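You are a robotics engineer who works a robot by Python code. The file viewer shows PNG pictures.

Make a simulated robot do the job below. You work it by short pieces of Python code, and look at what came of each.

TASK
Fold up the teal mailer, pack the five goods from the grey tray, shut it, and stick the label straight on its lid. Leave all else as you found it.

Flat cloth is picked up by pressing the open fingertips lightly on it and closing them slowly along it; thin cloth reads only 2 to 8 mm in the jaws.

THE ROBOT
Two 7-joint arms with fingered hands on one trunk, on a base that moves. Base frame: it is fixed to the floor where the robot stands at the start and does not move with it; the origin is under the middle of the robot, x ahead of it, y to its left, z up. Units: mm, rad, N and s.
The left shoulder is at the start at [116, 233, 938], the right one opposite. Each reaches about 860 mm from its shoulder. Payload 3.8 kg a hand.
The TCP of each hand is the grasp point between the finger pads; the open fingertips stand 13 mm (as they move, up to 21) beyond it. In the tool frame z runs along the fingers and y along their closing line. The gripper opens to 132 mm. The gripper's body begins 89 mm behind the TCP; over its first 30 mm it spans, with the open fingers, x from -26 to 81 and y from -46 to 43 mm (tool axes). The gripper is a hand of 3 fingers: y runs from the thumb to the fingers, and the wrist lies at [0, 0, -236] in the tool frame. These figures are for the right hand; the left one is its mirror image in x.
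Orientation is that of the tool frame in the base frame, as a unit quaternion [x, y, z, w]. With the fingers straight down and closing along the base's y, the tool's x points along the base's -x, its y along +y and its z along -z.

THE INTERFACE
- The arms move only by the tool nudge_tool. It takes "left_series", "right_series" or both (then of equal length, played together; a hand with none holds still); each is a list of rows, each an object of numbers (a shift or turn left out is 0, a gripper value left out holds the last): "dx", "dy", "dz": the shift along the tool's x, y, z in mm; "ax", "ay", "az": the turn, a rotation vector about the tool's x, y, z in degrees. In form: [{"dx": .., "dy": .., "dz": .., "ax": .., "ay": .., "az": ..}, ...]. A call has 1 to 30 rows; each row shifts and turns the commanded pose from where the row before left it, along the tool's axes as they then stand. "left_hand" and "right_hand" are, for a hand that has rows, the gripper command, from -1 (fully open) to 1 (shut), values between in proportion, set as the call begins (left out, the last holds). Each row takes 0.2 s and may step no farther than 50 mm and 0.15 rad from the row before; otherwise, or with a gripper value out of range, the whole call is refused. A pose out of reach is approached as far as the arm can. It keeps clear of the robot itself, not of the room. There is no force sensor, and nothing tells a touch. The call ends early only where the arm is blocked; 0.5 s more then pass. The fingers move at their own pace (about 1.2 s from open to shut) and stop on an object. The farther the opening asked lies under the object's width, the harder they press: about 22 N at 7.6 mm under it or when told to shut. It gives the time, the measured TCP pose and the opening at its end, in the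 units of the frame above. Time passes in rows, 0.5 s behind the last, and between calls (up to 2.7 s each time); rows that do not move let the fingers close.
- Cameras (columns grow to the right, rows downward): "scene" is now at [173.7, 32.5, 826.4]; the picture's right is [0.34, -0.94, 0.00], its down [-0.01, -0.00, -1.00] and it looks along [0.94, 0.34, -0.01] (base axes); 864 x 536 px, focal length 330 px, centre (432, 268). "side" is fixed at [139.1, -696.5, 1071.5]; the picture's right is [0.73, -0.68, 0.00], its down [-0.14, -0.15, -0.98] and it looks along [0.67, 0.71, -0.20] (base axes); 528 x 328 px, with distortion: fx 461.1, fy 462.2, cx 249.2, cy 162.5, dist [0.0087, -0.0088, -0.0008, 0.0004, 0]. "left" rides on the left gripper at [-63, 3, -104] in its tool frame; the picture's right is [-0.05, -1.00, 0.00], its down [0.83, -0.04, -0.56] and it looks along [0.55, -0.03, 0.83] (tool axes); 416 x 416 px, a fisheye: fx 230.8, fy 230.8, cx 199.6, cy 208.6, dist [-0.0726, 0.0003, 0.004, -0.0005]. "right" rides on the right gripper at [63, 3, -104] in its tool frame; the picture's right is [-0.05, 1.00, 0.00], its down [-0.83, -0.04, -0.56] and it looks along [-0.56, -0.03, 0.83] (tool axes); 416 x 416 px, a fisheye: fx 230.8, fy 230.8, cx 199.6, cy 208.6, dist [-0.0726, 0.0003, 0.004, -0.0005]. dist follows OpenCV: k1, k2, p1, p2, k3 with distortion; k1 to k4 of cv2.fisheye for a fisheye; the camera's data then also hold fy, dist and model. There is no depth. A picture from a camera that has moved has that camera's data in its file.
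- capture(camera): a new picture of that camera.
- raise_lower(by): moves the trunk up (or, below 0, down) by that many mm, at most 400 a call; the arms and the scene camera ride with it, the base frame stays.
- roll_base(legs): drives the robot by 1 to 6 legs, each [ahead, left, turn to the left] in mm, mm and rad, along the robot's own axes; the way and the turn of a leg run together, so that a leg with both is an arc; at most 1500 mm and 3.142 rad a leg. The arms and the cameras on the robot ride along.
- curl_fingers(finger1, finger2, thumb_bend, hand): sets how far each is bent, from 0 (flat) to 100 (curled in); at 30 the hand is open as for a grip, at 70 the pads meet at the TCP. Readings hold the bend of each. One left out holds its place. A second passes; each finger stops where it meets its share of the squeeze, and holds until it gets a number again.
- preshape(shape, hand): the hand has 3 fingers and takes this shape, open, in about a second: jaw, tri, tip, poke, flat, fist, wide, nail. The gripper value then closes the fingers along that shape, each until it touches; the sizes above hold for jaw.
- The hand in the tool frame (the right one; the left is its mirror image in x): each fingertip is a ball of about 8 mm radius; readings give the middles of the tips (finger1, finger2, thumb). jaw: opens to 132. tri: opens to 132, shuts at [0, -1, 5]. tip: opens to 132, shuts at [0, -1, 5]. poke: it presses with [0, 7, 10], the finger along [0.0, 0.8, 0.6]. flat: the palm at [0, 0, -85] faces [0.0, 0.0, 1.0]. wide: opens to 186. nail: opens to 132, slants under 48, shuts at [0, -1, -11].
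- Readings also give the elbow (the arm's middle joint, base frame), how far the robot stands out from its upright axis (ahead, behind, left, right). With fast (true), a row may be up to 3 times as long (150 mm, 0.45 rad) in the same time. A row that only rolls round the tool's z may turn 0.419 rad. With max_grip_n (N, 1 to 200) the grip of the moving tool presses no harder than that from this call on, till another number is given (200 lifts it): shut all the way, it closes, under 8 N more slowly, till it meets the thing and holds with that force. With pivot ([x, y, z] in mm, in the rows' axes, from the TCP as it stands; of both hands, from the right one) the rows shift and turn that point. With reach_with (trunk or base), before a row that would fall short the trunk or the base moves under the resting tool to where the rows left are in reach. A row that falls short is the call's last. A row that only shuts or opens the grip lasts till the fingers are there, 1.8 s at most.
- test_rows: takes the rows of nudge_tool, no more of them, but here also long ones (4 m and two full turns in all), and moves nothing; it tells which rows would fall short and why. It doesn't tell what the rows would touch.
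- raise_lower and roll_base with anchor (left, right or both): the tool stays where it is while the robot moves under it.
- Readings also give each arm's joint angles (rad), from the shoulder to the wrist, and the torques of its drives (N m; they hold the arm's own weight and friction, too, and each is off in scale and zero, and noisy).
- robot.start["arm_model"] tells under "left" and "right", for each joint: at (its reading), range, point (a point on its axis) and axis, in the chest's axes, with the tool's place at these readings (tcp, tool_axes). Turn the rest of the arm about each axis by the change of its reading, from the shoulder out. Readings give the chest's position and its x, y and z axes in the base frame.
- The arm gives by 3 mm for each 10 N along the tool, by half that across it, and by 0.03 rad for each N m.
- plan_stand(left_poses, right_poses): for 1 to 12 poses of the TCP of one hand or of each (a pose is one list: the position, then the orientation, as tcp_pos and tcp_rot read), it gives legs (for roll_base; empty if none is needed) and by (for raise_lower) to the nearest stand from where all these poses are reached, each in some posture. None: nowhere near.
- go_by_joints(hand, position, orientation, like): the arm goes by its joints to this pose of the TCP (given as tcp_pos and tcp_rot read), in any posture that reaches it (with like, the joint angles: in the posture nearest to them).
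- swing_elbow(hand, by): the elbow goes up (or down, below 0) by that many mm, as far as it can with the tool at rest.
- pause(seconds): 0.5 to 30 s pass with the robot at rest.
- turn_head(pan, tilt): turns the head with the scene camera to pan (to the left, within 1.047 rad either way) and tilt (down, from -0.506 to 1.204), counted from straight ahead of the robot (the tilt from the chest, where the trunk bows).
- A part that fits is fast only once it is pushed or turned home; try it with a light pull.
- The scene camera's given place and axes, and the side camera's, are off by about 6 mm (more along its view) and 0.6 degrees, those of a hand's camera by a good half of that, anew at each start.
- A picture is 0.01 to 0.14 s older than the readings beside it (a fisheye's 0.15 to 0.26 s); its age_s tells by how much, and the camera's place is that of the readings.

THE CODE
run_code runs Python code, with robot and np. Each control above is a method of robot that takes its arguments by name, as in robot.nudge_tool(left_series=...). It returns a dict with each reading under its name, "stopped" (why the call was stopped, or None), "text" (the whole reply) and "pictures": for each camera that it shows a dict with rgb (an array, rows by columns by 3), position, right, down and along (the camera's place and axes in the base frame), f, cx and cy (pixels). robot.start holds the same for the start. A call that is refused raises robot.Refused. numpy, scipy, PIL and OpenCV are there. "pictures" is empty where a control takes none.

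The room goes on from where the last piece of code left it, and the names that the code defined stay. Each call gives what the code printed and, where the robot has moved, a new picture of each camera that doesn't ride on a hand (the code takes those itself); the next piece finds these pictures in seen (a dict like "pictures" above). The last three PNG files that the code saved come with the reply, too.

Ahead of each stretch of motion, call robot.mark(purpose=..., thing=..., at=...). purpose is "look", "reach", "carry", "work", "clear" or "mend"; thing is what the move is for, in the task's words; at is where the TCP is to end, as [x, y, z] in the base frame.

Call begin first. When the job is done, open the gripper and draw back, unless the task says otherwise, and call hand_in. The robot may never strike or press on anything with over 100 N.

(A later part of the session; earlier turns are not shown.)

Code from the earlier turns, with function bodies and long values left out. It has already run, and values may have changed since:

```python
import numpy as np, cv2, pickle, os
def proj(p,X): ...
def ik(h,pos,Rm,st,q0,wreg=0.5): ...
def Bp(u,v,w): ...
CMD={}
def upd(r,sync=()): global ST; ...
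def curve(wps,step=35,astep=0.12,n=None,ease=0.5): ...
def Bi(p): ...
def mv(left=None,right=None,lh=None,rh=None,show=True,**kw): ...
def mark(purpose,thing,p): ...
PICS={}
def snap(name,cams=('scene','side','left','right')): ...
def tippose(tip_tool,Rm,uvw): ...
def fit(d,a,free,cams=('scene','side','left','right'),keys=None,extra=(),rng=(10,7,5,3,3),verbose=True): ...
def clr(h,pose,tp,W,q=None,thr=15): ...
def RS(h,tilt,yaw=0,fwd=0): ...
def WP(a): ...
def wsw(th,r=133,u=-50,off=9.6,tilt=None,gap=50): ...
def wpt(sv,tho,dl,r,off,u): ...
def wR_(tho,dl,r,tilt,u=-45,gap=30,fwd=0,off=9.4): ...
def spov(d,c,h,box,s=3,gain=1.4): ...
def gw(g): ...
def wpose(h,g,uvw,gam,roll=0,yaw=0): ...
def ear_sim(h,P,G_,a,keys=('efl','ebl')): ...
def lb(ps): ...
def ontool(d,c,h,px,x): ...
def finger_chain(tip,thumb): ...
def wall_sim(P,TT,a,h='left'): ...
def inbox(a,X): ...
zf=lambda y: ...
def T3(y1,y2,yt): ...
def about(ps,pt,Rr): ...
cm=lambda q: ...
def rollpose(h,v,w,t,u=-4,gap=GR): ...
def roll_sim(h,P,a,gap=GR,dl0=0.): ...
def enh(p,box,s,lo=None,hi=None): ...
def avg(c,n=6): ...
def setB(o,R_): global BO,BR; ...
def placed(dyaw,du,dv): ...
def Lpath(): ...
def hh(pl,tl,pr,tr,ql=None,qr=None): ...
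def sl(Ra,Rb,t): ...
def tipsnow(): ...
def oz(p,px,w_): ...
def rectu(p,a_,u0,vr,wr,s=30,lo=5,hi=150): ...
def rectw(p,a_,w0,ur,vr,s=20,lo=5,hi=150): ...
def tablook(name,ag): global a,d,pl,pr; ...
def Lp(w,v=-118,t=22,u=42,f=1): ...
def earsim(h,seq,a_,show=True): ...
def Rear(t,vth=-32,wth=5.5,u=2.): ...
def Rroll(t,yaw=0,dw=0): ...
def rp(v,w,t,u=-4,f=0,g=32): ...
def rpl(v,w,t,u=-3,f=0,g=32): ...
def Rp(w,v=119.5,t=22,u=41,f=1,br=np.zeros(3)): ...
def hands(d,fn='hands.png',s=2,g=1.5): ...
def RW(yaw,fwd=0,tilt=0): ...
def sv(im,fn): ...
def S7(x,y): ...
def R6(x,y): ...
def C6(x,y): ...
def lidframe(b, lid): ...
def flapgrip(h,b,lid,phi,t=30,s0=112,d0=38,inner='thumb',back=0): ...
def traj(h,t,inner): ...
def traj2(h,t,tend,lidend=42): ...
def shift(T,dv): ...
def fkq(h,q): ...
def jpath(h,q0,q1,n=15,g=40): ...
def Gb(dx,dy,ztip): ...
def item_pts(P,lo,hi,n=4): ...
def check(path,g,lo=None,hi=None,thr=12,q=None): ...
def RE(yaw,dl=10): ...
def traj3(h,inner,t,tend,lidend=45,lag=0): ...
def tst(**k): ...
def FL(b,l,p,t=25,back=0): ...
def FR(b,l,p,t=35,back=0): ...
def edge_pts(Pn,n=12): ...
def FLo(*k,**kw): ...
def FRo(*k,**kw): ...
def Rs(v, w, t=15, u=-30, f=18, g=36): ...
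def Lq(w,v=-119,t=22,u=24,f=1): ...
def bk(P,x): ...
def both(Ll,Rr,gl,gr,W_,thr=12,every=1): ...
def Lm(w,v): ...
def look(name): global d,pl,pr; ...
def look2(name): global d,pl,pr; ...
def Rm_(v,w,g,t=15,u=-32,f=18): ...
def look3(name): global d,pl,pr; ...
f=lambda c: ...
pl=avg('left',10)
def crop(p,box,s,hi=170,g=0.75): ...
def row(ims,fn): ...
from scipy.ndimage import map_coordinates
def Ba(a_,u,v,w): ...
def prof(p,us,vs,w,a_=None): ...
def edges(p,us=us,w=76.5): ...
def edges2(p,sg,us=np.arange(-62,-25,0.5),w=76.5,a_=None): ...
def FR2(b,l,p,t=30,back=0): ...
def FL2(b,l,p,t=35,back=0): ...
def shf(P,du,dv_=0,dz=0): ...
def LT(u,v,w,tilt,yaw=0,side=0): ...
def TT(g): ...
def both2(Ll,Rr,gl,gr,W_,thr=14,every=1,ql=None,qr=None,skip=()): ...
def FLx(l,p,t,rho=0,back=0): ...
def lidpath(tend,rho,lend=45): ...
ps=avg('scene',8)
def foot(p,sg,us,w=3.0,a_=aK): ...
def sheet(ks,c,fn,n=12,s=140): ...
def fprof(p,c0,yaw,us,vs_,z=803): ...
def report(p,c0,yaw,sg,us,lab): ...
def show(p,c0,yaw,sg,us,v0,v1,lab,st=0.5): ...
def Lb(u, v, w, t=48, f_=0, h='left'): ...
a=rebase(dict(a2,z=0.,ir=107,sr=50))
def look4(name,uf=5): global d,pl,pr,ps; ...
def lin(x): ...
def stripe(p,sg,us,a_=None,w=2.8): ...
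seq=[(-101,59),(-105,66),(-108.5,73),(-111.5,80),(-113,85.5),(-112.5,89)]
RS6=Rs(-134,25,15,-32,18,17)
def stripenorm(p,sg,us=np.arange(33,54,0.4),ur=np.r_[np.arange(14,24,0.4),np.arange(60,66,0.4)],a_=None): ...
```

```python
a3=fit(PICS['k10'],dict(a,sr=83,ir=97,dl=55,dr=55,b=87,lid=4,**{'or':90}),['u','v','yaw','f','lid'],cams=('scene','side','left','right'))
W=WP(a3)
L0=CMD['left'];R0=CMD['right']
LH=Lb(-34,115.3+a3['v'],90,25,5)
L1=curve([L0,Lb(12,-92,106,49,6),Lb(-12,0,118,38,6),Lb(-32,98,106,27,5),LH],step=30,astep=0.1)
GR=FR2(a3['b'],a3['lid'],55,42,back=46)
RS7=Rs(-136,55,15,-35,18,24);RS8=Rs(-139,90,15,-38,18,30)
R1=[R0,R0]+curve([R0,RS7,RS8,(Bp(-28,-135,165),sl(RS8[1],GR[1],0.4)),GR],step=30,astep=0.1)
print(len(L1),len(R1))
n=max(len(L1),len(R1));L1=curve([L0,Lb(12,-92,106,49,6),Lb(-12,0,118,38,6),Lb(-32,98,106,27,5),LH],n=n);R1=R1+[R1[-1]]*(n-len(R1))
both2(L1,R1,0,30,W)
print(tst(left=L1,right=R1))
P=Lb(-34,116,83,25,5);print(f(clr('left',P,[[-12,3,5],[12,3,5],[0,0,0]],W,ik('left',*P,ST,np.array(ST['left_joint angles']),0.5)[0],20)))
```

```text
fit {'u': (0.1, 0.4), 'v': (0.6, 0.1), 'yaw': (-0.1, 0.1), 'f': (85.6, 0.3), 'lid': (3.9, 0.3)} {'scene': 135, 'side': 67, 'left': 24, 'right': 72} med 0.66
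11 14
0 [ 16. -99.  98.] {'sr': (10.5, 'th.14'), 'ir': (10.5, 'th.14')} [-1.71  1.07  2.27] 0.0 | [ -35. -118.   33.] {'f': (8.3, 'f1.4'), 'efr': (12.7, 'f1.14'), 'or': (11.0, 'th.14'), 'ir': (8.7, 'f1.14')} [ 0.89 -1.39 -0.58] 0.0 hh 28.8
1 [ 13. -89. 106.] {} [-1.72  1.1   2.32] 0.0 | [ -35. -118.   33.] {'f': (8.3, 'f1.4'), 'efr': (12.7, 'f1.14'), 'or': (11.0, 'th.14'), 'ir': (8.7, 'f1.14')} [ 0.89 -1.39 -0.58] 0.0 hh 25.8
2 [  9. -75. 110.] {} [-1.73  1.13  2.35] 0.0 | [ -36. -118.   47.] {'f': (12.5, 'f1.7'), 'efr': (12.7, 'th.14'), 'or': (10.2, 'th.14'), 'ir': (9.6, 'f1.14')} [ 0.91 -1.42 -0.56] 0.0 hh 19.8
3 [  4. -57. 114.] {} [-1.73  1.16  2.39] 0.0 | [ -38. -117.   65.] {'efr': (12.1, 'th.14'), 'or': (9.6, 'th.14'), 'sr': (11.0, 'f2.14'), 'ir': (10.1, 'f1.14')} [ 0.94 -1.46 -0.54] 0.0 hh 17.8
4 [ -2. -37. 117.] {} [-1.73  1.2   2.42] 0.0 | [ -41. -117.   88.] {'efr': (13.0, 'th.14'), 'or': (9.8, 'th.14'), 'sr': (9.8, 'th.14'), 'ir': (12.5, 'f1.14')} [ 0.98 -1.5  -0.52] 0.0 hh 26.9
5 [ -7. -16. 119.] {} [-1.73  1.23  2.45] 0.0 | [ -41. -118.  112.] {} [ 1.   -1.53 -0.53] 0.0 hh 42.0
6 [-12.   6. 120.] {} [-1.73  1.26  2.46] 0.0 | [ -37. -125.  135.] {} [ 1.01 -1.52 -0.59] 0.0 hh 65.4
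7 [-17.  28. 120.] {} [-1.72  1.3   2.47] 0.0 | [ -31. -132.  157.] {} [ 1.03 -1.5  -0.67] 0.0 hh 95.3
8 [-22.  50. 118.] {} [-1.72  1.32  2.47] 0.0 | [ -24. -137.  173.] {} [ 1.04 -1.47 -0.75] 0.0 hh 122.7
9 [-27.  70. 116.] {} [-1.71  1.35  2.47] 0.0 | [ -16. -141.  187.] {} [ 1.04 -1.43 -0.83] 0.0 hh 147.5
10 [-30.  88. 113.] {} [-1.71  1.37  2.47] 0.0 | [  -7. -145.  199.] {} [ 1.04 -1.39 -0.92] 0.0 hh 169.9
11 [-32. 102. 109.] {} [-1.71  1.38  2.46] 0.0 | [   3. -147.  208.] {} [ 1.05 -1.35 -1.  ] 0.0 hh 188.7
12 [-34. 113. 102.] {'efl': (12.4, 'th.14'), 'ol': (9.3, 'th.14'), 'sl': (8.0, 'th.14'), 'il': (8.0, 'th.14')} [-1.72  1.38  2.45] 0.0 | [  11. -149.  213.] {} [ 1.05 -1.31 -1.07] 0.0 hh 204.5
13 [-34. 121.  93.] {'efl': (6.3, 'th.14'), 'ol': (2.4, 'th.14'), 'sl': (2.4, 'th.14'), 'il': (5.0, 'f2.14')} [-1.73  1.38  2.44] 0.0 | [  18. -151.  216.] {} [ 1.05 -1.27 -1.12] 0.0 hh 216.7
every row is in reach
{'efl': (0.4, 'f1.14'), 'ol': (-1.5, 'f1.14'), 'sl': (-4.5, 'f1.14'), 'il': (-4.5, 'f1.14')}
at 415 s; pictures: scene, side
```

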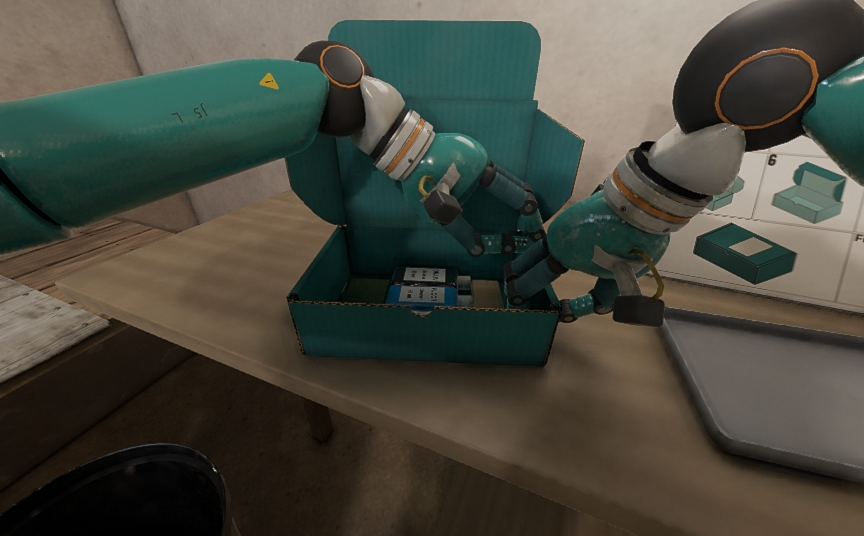

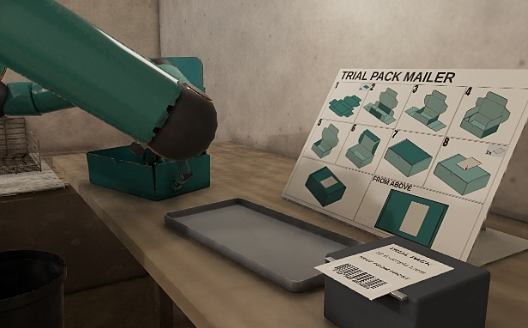

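```python
mark('mend','teal mailer: press the left wall top down',LH[0])
r=mv(left=L1,right=R1,rh=gw(27))
d=snap('k11');pl=avg('left',8);pr=avg('right',8);ps=avg('scene',10)
print(stripenorm(ps,1),stripenorm(ps,-1),edges2(ps,-1)[:3],edges2(ps,1,np.arange(10,55,0.5))[:3])
row([rectu(ps,a,-46,(100,135),(65,100),s=22,lo=5,hi=150),crop(pl,(100,60,300,260),4,hi=190)],'a.png')
row([crop(ps,(275,215,365,320),8,hi=130),crop(ps,(490,215,580,320),8,hi=130)],'b.png')
```

```text
t 418.8 stopped: None chest [168.3, 142.0, 1178.7]
left box [-35.6 122.6  94.8] err [-1.3  1.9  1.5] fkerr [-1.7  1.7  1.7] rot [ 0.  -0.1  0.1] F [ 0.3  0.2 -0.1] gap 0.1 wide [71.0, 71.0, 70.0]
   tips [[-47.9, 117.1, 91.1], [-22.7, 116.8, 92.6], [-35.3, 123.5, 91.5]] tool [[-12.6, 3.9, 4.7], [12.6, 3.9, 5.5], [0.0, -2.2, 2.6]] q [0.908, 0.956, -0.663, 1.819, -1.721, 1.372, 2.445]
right box [  19.1 -150.2  217.1] err [1.  0.4 0.7] fkerr [0.5 0.1 1.2] rot [0.1 0.1 0.1] F [-1.9 -1.7 -0.5] gap 27.8 wide [62.0, 62.0, 61.0]
   tips [[3.3, -136.4, 205.3], [16.7, -126.4, 221.4], [34.6, -167.7, 214.6]] tool [[11.6, 20.5, 5.2], [-11.6, 20.8, 4.7], [-0.1, -23.2, 3.7]] q [1.031, 0.956, -0.607, 2.023, 1.058, -1.271, -1.122]
(113.0, 4.89, 4.6) (110.5, 0.48, 0.5) (-119.72, -112.32, 7.4) (-120.8, -114.61, 6.19)
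at 422 s; pictures: scene, side, a.png, b.png
```

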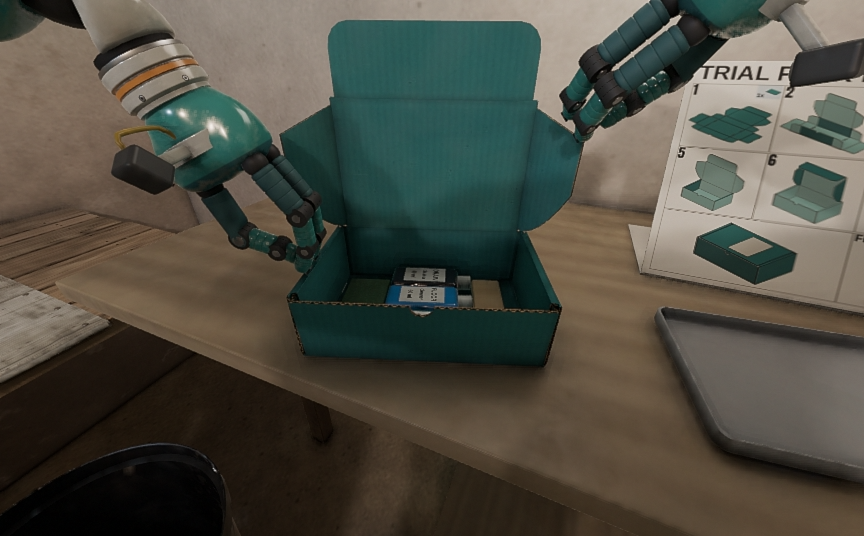

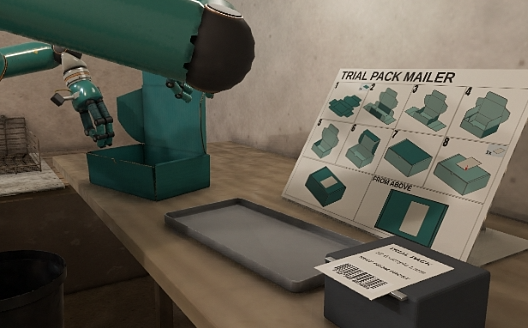

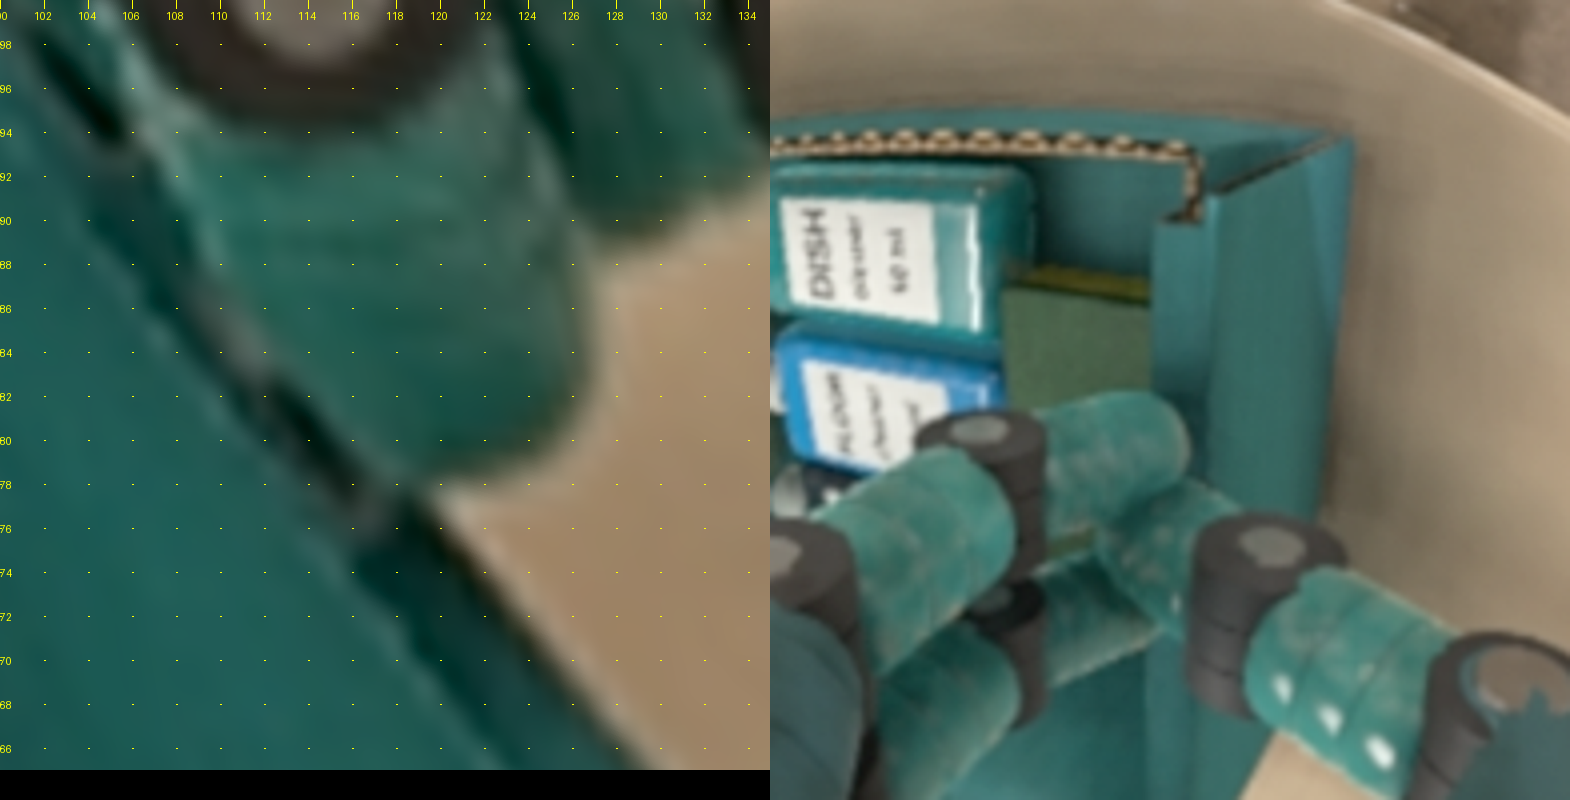

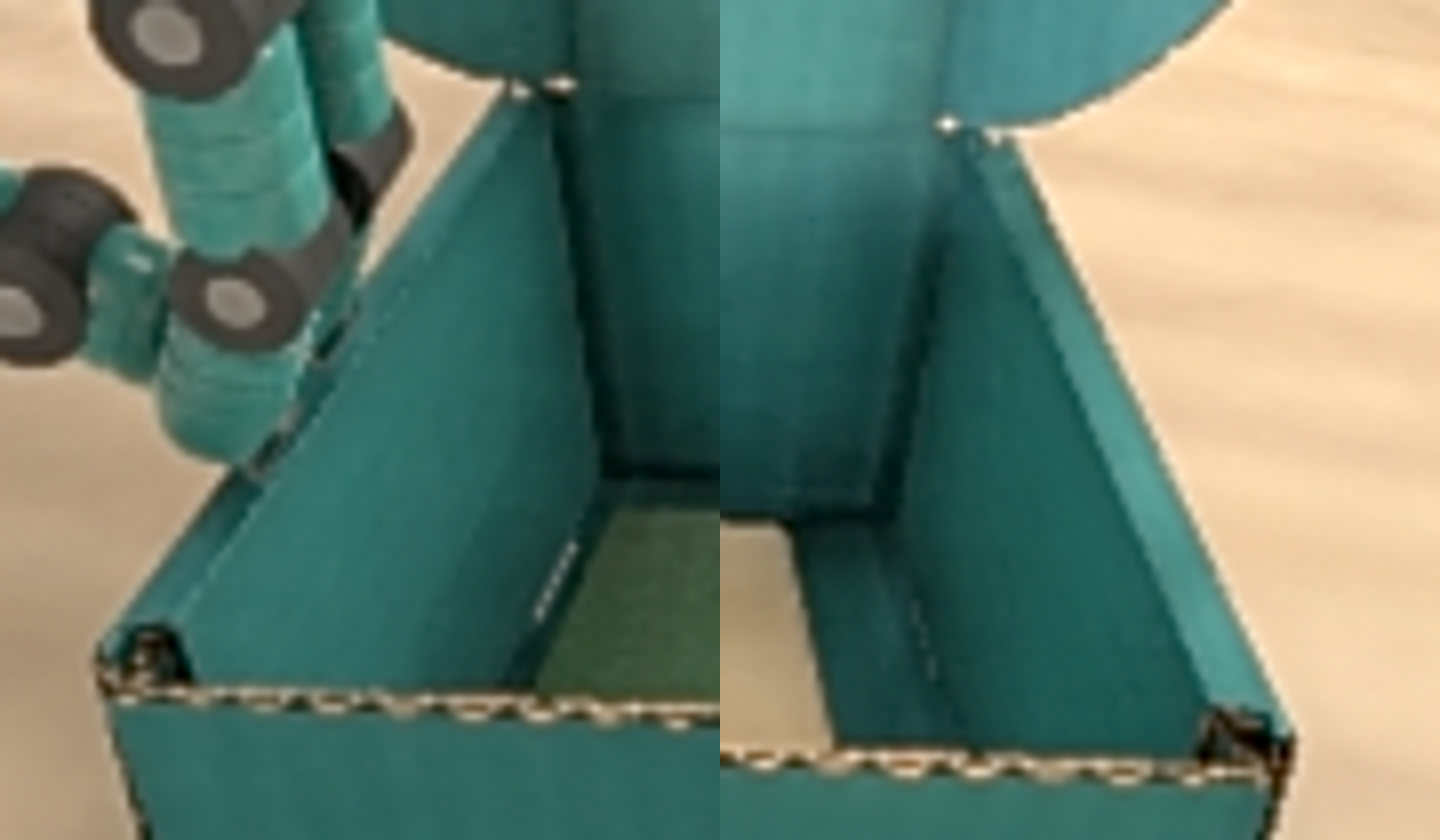

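```python
v0=114.2
seq=[(v0,87),(v0,84),(v0+1,80.5),(v0+2,77),(v0+3,73.5),(v0+4,70.5),(v0+4.8,68)]
mark('mend','teal mailer: press the left wall top down',Lb(-34,v0+4.8,68,25,5)[0])
r=mv(left=[Lb(-34,v,w,25,5) for v,w in seq])
def look5(name):
    global d,pl,pr,ps
    d=snap(name);pl=avg('left',8);pr=avg('right',8);ps=avg('scene',10)
    print(stripenorm(ps,1),stripenorm(ps,-1),edges2(ps,-1)[:3],edges2(ps,1,np.arange(15,55,0.5))[:3])
    row([crop(ps,(275,215,365,320),8,hi=130),crop(pl,(100,60,300,260),4,hi=190)],'a.png')
look5('k12')
```

```text
t 424.2 stopped: None chest [166.4, 141.5, 1177.7]
left box [-33.4 122.4  85.7] err [ 0.9 -1.4 14.4] fkerr [ 0.3 -1.6 14.7] rot [-0.9 -0.5  0. ] F [-2.3 -1.2 26.5] gap 0.1 wide [71.0, 71.0, 71.0]
   tips [[-44.9, 115.0, 82.5], [-20.5, 116.6, 83.7], [-33.1, 119.9, 85.1]] tool [[-11.8, 5.8, 5.1], [12.6, 3.9, 5.5], [0.2, 2.0, 1.7]] q [0.888, 0.949, -0.663, 1.799, -1.724, 1.342, 2.416]
right box [  18.3 -149.8  215.8] err [ 0.2  0.8 -0.6] fkerr [-0.5  0.3 -0.8] rot [-0.   0.3  0.1] F [-1.5 -1.1 -1.1] gap 27.8 wide [62.0, 62.0, 61.0]
   tips [[2.4, -136.0, 204.0], [15.9, -126.0, 220.0], [33.7, -167.3, 213.3]] tool [[11.6, 20.5, 5.2], [-11.6, 20.8, 4.7], [-0.1, -23.2, 3.7]] q [1.028, 0.953, -0.609, 2.019, 1.056, -1.267, -1.124]
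(112.5, 0.21, 0.81) (105.0, 0.77, 2.43) (-119.82, -112.4, 7.43) (-119.9, -104.65, 15.25)
at 424 s; pictures: scene, side, a.png
```

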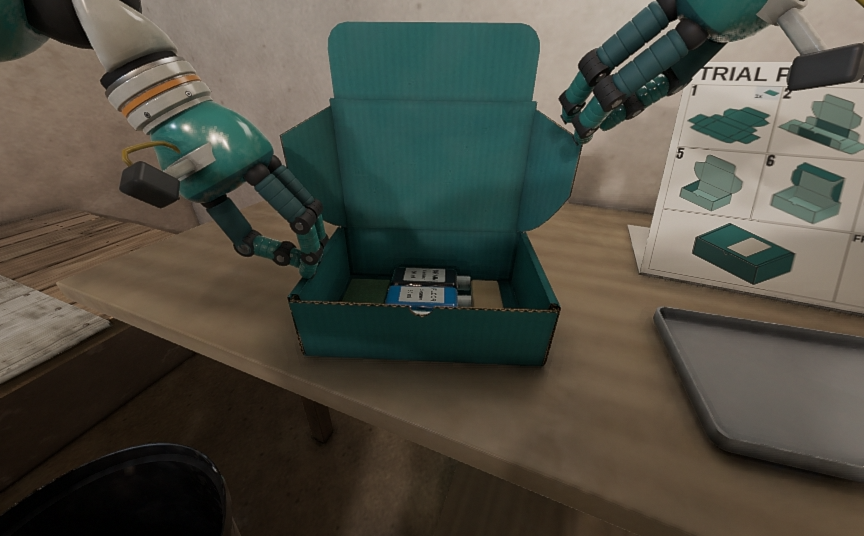

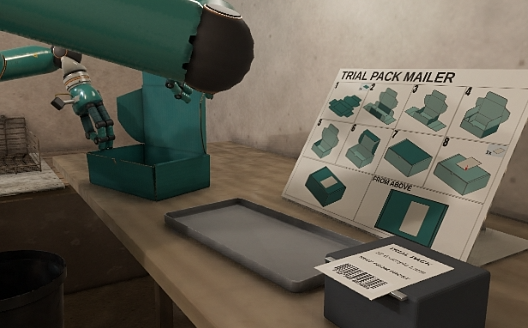

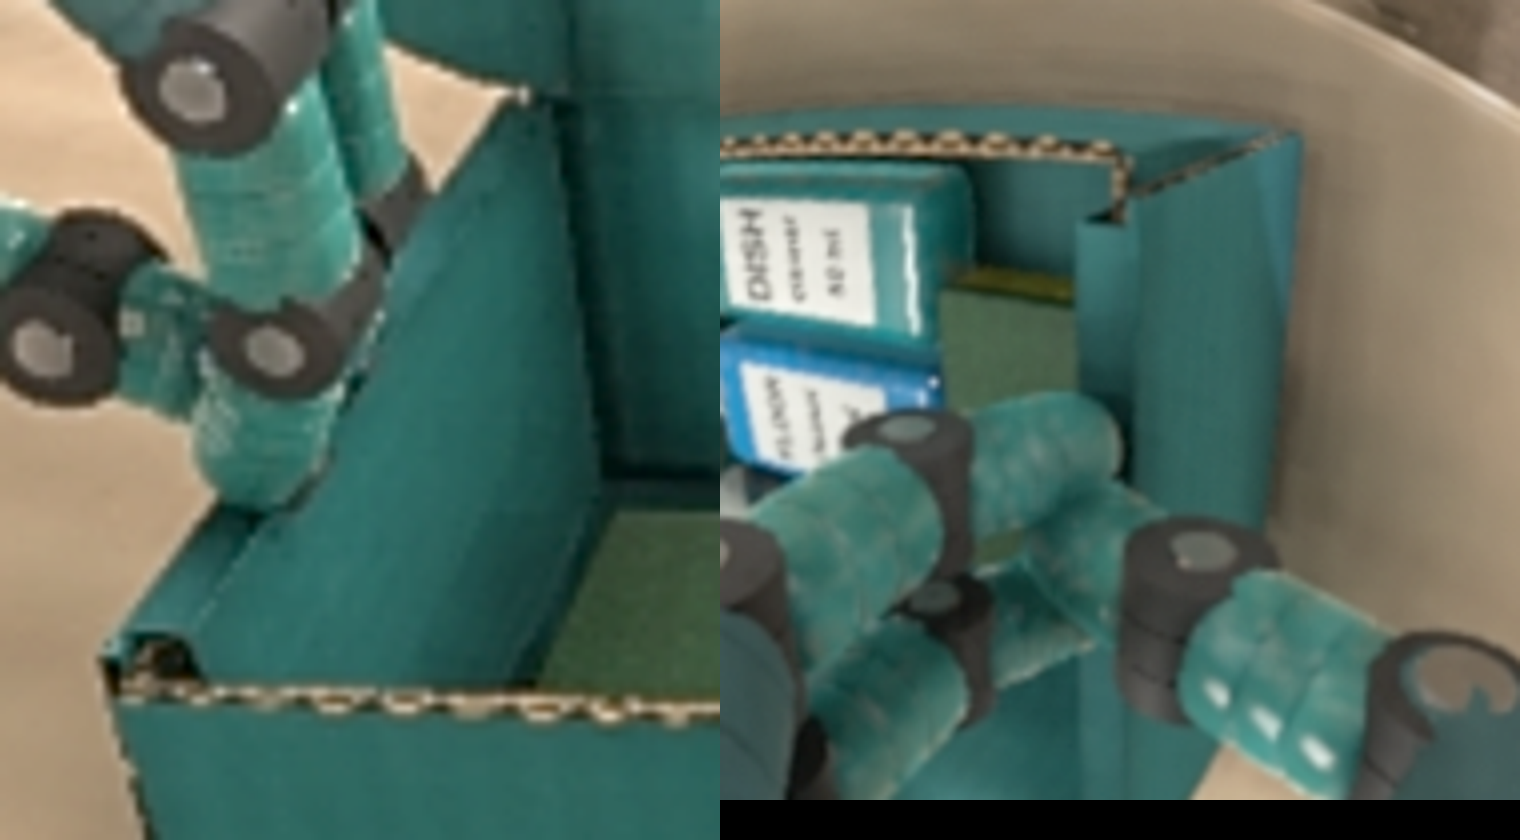

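```python
ps=avg('scene',24)
row([crop(ps,(335,262,375,305),18,hi=90),crop(ps,(495,262,535,305),18,hi=90)],'a.png')
row([rectu(ps,a,-72.5,(104,132),(62,90),s=26,hi=130),rectu(ps,a,-72.5,(-132,-104),(62,90),s=26,hi=130)],'b.png')
for sg in (1,-1):
    vs_,P=stripe(ps,sg,np.arange(30,52,0.4));print(sg,P[::4,0].round(1).tolist())
```

```text
1 [16.4, 16.0, 15.9, 15.9, 15.8, 15.3, 11.4, 5.7, 3.1, 3.4, 5.3, 6.9, 6.7, 6.0, 6.0, 6.4, 6.4, 6.1, 6.3, 6.8, 6.9, 7.1, 7.4, 8.0]
-1 [5.5, 6.1, 6.7, 7.0, 6.9, 5.5, 4.1, 4.1, 5.8, 6.0, 3.8, 4.1, 4.6, 4.5, 4.7, 5.3, 5.7, 5.9, 6.0, 6.5, 6.5, 6.3, 6.5, 7.0]
at 424 s; pictures: a.png, b.png
```

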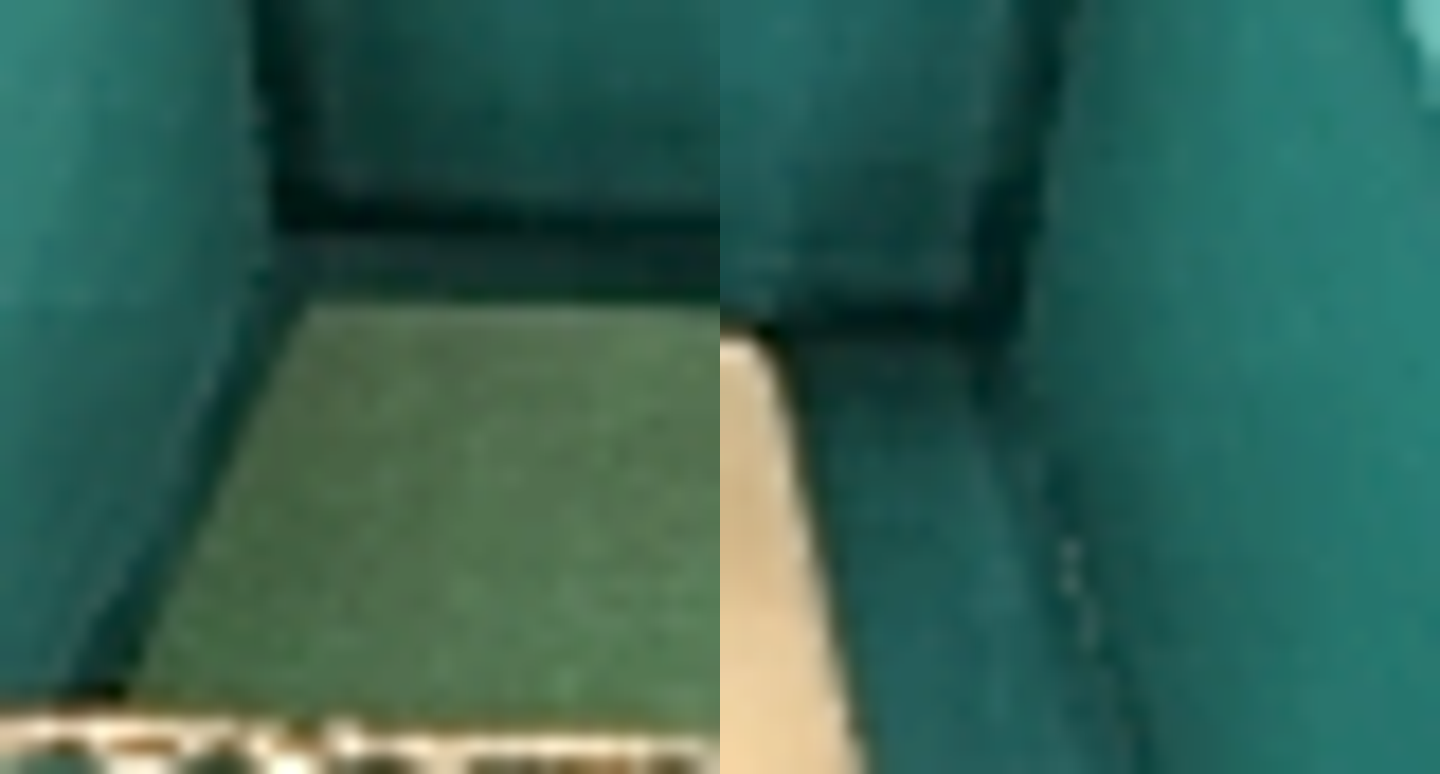

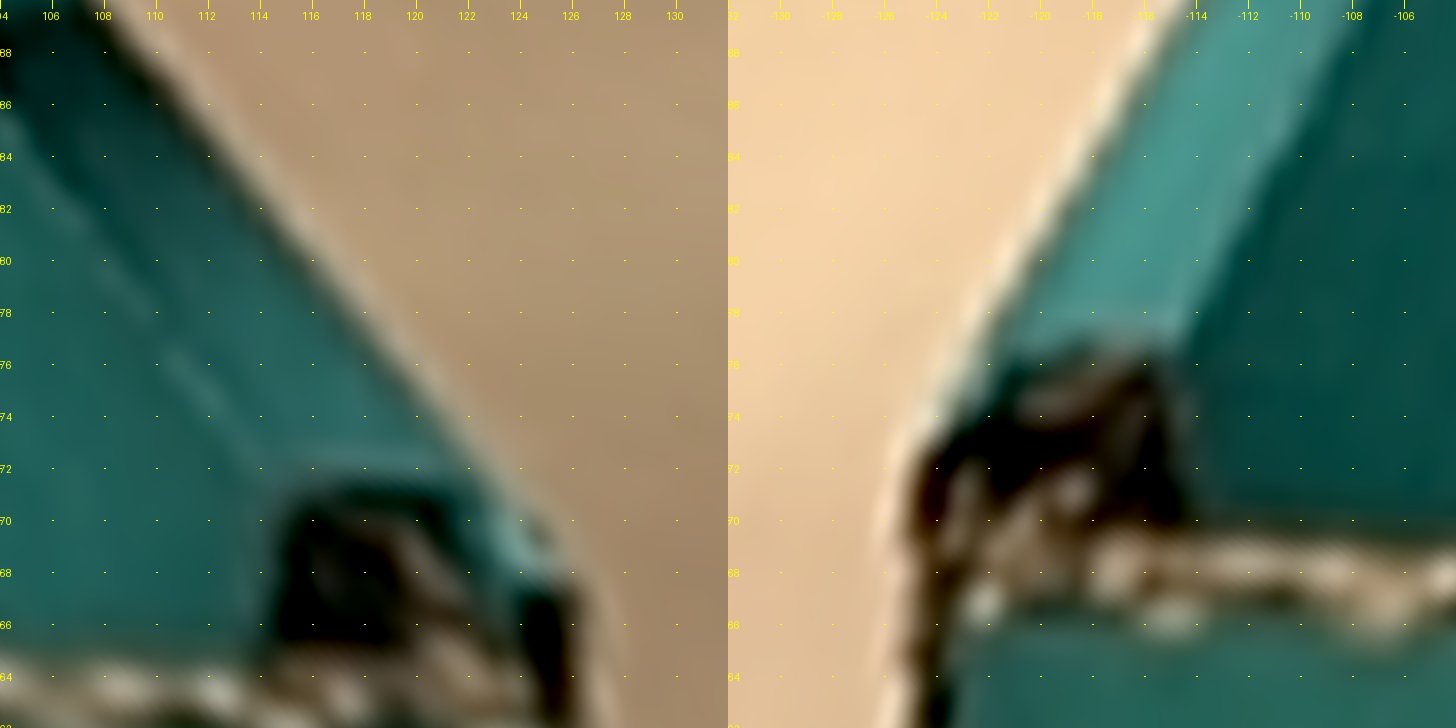

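```python
GL=FL(a3['b'],a3['lid'],55,22,back=46)
L0=CMD['left']
up=[Lb(-34,v0+3,74,25,5),Lb(-34,v0+1,81,25,5),Lb(-34,v0+1,92,25,5)]
L1=up+curve([up[-1],(Bp(-32,126,150),sl(up[-1][1],GL[1],0.3)),(Bp(-14,136,222),sl(up[-1][1],GL[1],0.75)),GL],step=30,astep=0.1)
both2(L1[2:],[CMD['right']]*len(L1),lambda i:min(30,10*i),28,W)
print(tst(left=L1))
```

```text
0 [-34. 120.  95.] {'efl': (7.8, 'th.14'), 'ol': (3.9, 'th.14'), 'sl': (3.9, 'th.14'), 'il': (6.0, 'th.14')} [-1.72  1.37  2.44] 0.0 | [  18. -151.  216.] {} [ 1.05 -1.27 -1.12] 0.0 hh 216.1
1 [-34. 121. 107.] {} [-1.72  1.4   2.43] 0.0 | [  18. -151.  216.] {} [ 1.05 -1.27 -1.12] 0.0 hh 210.5
2 [-33. 123. 124.] {} [-1.72  1.42  2.41] 0.0 | [  18. -151.  216.] {} [ 1.05 -1.27 -1.12] 0.0 hh 204.9
3 [-32. 125. 143.] {} [-1.72  1.46  2.38] 0.0 | [  18. -151.  216.] {} [ 1.05 -1.27 -1.12] 0.0 hh 199.4
4 [-31. 128. 164.] {} [-1.72  1.49  2.35] 0.0 | [  18. -151.  216.] {} [ 1.05 -1.27 -1.12] 0.0 hh 196.2
5 [-27. 130. 189.] {} [-1.71  1.53  2.3 ] 0.0 | [  18. -151.  216.] {} [ 1.05 -1.27 -1.12] 0.0 hh 194.8
6 [-22. 133. 211.] {} [-1.71  1.57  2.24] 0.0 | [  18. -151.  216.] {} [ 1.05 -1.27 -1.12] 0.0 hh 196.1
7 [-15. 136. 222.] {} [-1.73  1.58  2.18] 0.0 | [  18. -151.  216.] {} [ 1.05 -1.27 -1.12] 0.0 hh 198.6
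8 [ -2. 139. 224.] {} [-1.76  1.57  2.1 ] 0.0 | [  18. -151.  216.] {} [ 1.05 -1.27 -1.12] 0.0 hh 200.8
9 [ 15. 141. 225.] {} [-1.79  1.56  2.01] 0.0 | [  18. -151.  216.] {} [ 1.05 -1.27 -1.12] 0.0 hh 203.3
10 [ 29. 143. 226.] {} [-1.81  1.55  1.95] 0.0 | [  18. -151.  216.] {} [ 1.05 -1.27 -1.12] 0.0 hh 205.9
every row is in reach
at 424 s; pictures: scene, side
```

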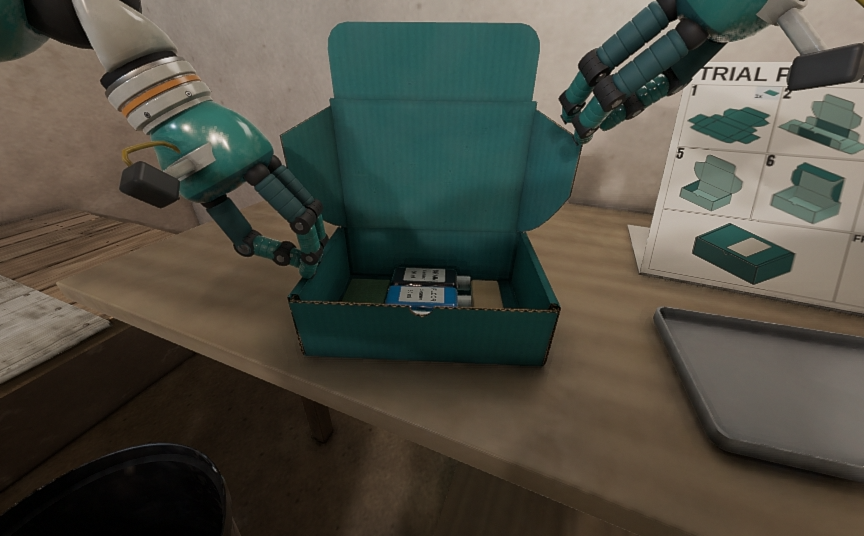

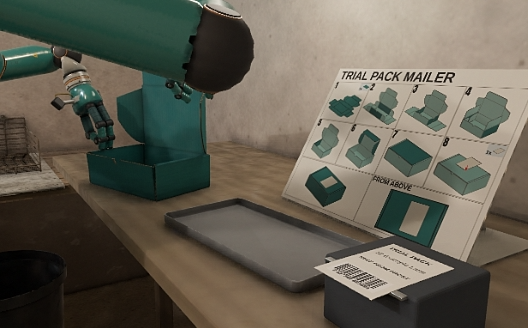

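```python
mark('reach','teal mailer: left dust flap',GL[0])
r=mv(left=L1[:3],show=False)
ps=avg('scene',10);sn=stripenorm(ps,1);print(sn)
if sn[1]<1.5: r=mv(left=L1[3:],lh=gw(28))
d=snap('k13');ps=avg('scene',24)
print(stripenorm(ps,1),stripenorm(ps,-1),edges2(ps,1)[:3],edges2(ps,-1)[:3])
row([crop(ps,(335,262,375,305),18,hi=90),crop(ps,(495,262,535,305),18,hi=90)],'a.png')
row([rectu(ps,a,-72.5,(104,132),(62,90),s=26,hi=130),rectu(ps,a,-72.5,(-132,-104),(62,90),s=26,hi=130)],'b.png')
```

```text
(106.75, 0.9, 0.99)
t 431.5 stopped: None chest [168.9, 142.0, 1178.0]
left box [ 27.8 144.  226.9] err [-1.5  1.3  1.2] fkerr [-0.8  1.1 -0.3] rot [ 0.  -0.2 -0. ] F [ 0.5 -0.4 -0.7] gap 29.0 wide [62.0, 62.0, 61.0]
   tips [[7.8, 131.1, 218.3], [25.4, 118.5, 226.9], [42.3, 162.7, 223.3]] tool [[-11.5, 22.1, 4.2], [11.8, 22.2, 4.7], [-0.4, -23.6, 4.0]] q [1.241, 1.014, -0.7, 1.813, -1.815, 1.552, 1.957]
right box [  18.8 -149.2  216.2] err [ 0.6  1.4 -0.2] fkerr [1.4 0.6 0.8] rot [0.1 0.1 0.3] F [-2.2 -1.5 -0.5] gap 27.8 wide [62.0, 62.0, 61.0]
   tips [[2.9, -135.4, 204.4], [16.3, -125.4, 220.5], [34.3, -166.6, 213.7]] tool [[11.6, 20.5, 5.2], [-11.6, 20.8, 4.7], [-0.1, -23.2, 3.7]] q [1.031, 0.955, -0.607, 2.023, 1.056, -1.269, -1.122]
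(107.25, 1.01, 0.91) (105.0, 0.55, 1.87) (-120.66, -112.56, 8.1) (-119.7, -112.34, 7.36)
at 432 s; pictures: scene, side, a.png, b.png
```

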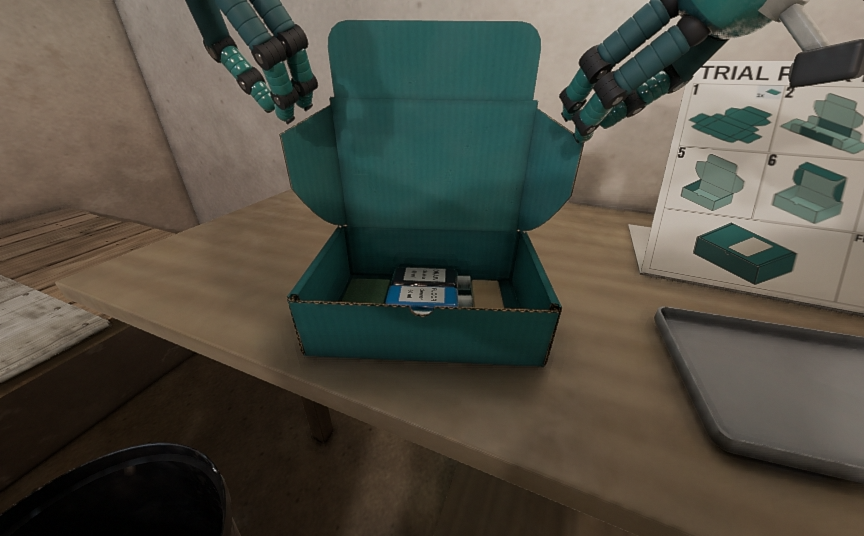

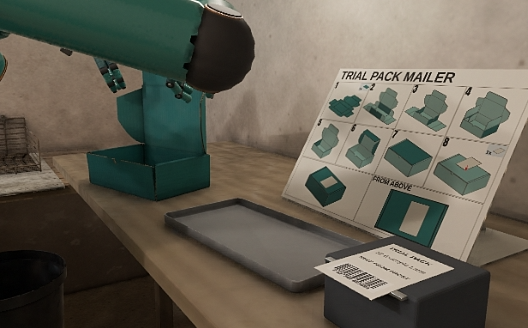

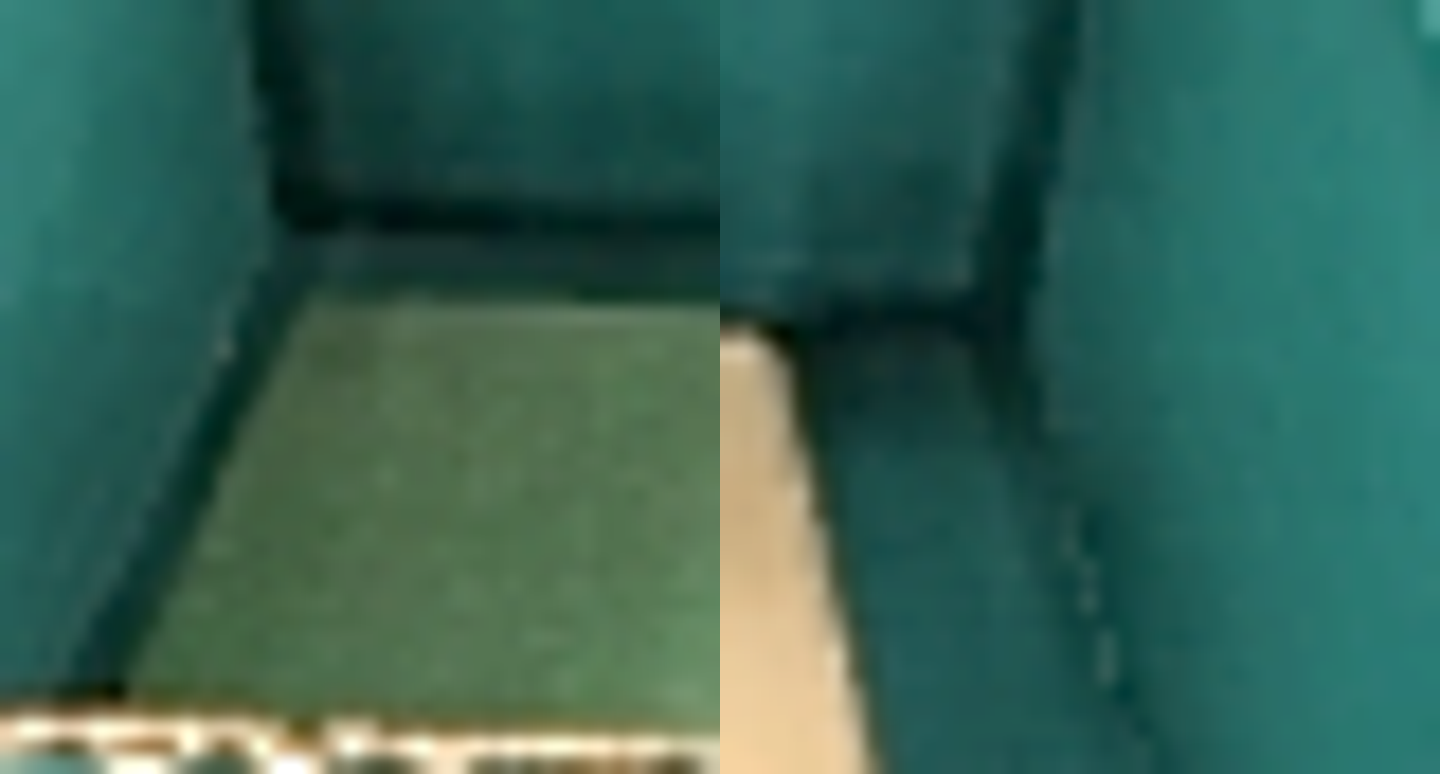

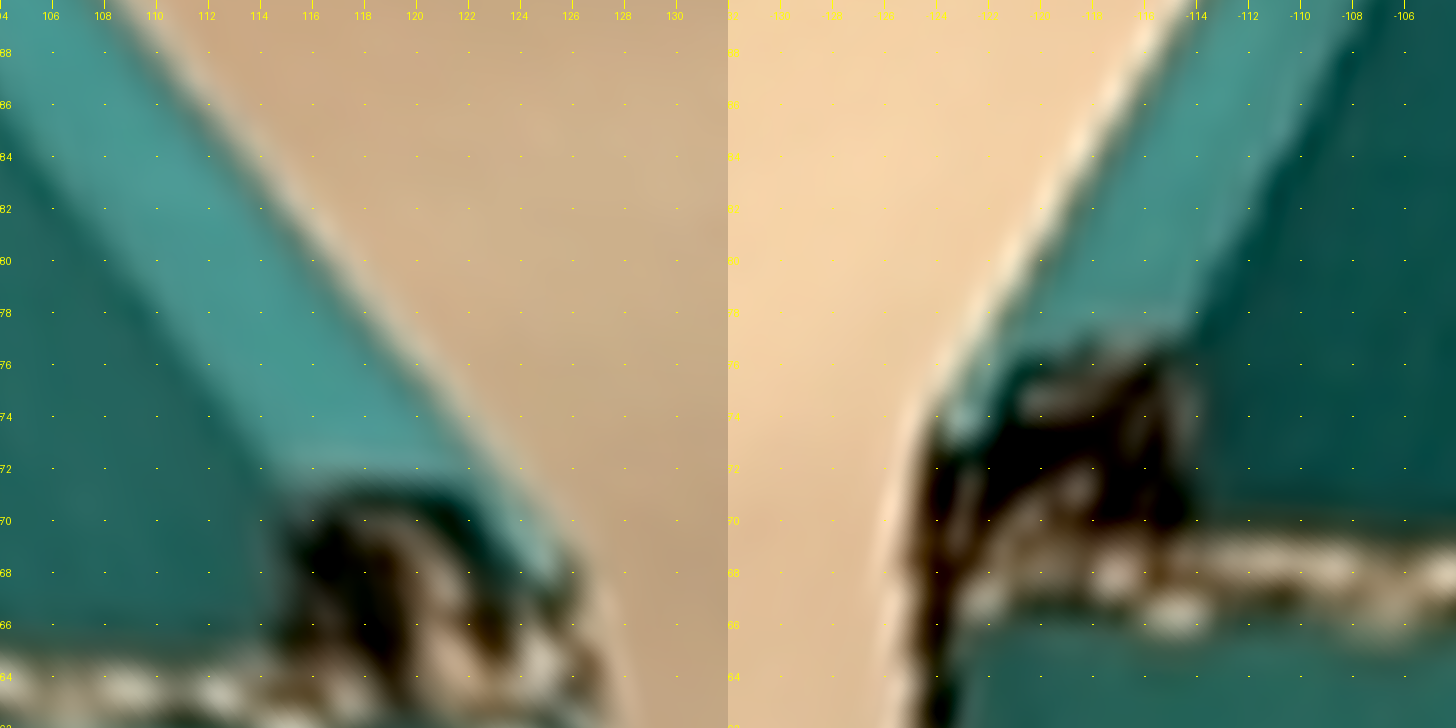

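```python
def Rb2(u,v,w,t=25,f_=5): return tippose((0,3,5),RS('right',t,0,f_),(u,v,w))
R0=CMD['right'];RH=Rb2(-34,-115.3,89)
R1=curve([R0,(Bp(-22,-138,185),sl(R0[1],RH[1],0.45)),(Bp(-34,-124,125),sl(R0[1],RH[1],0.9)),RH],step=28,astep=0.1)
both2([CMD['left']]*len(R1),R1,28,lambda i:max(0,28-10*i),W,every=2)
print(tst(right=R1))
mark('mend','teal mailer: press the right wall top down',RH[0])
r=mv(right=R1,rh=1,max_grip_n=200)
d=snap('k14');pr=avg('right',8);ps=avg('scene',8)
row([crop(ps,(495,215,585,320),8,hi=130),crop(pr,(110,60,310,260),4,hi=190)],'a.png')
```

```text
0 [ 29. 143. 226.] {} [-1.81  1.55  1.96] 0.0 | [  12. -149.  214.] {} [ 1.07 -1.3  -1.08] 0.0 hh 204.7
2 [ 29. 143. 226.] {} [-1.81  1.55  1.96] 0.0 | [  -5. -145.  205.] {} [ 1.12 -1.37 -0.97] 0.0 hh 203.2
4 [ 29. 143. 226.] {} [-1.81  1.55  1.96] 0.0 | [ -20. -139.  189.] {} [ 1.19 -1.43 -0.86] 0.0 hh 200.5
6 [ 29. 143. 226.] {} [-1.81  1.55  1.96] 0.0 | [ -29. -133.  166.] {} [ 1.26 -1.47 -0.77] 0.0 hh 198.1
8 [ 29. 143. 226.] {} [-1.81  1.55  1.96] 0.0 | [ -33. -126.  138.] {} [ 1.3  -1.48 -0.71] 0.0 hh 200.2
10 [ 29. 143. 226.] {} [-1.81  1.55  1.96] 0.0 | [ -34. -122.  106.] {} [ 1.32 -1.47 -0.69] 0.0 hh 208.3
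11 [ 29. 143. 226.] {} [-1.81  1.55  1.96] 0.0 | [ -34. -120.   92.] {'efr': (5.9, 'th.14'), 'or': (1.9, 'th.14'), 'sr': (1.9, 'th.14'), 'ir': (4.9, 'f1.14')} [ 1.32 -1.46 -0.69] 0.0 hh 212.3
every row is in reach
t 434.4 stopped: None chest [168.7, 142.0, 1178.2]
left box [ 27.9 144.  227.1] err [-1.4  1.3  1.4] fkerr [-0.6  1.4  0.6] rot [ 0.  -0.2 -0. ] F [ 0.1 -0.  -0.2] gap 29.0 wide [62.0, 62.0, 61.0]
   tips [[7.9, 131.1, 218.5], [25.5, 118.5, 227.1], [42.4, 162.6, 223.5]] tool [[-11.5, 22.1, 4.2], [11.8, 22.2, 4.7], [-0.4, -23.6, 4.0]] q [1.241, 1.014, -0.7, 1.812, -1.815, 1.552, 1.955]
right box [ -33.5 -118.5   92.9] err [0.8 1.6 0.6] fkerr [1.4 0.6 0.9] rot [0.  0.  0.2] F [-0.6 -1.5  0.1] gap 0.0 wide [72.0, 72.0, 70.0]
   tips [[-45.5, -114.9, 89.5], [-21.6, -113.9, 91.5], [-33.4, -118.4, 90.3]] tool [[12.3, 2.3, 3.7], [-11.7, 3.1, 4.1], [0.2, -1.0, 2.4]] q [0.972, 0.735, -0.654, 1.721, 1.314, -1.473, -0.702]
at 437 s; pictures: scene, side, a.png
```

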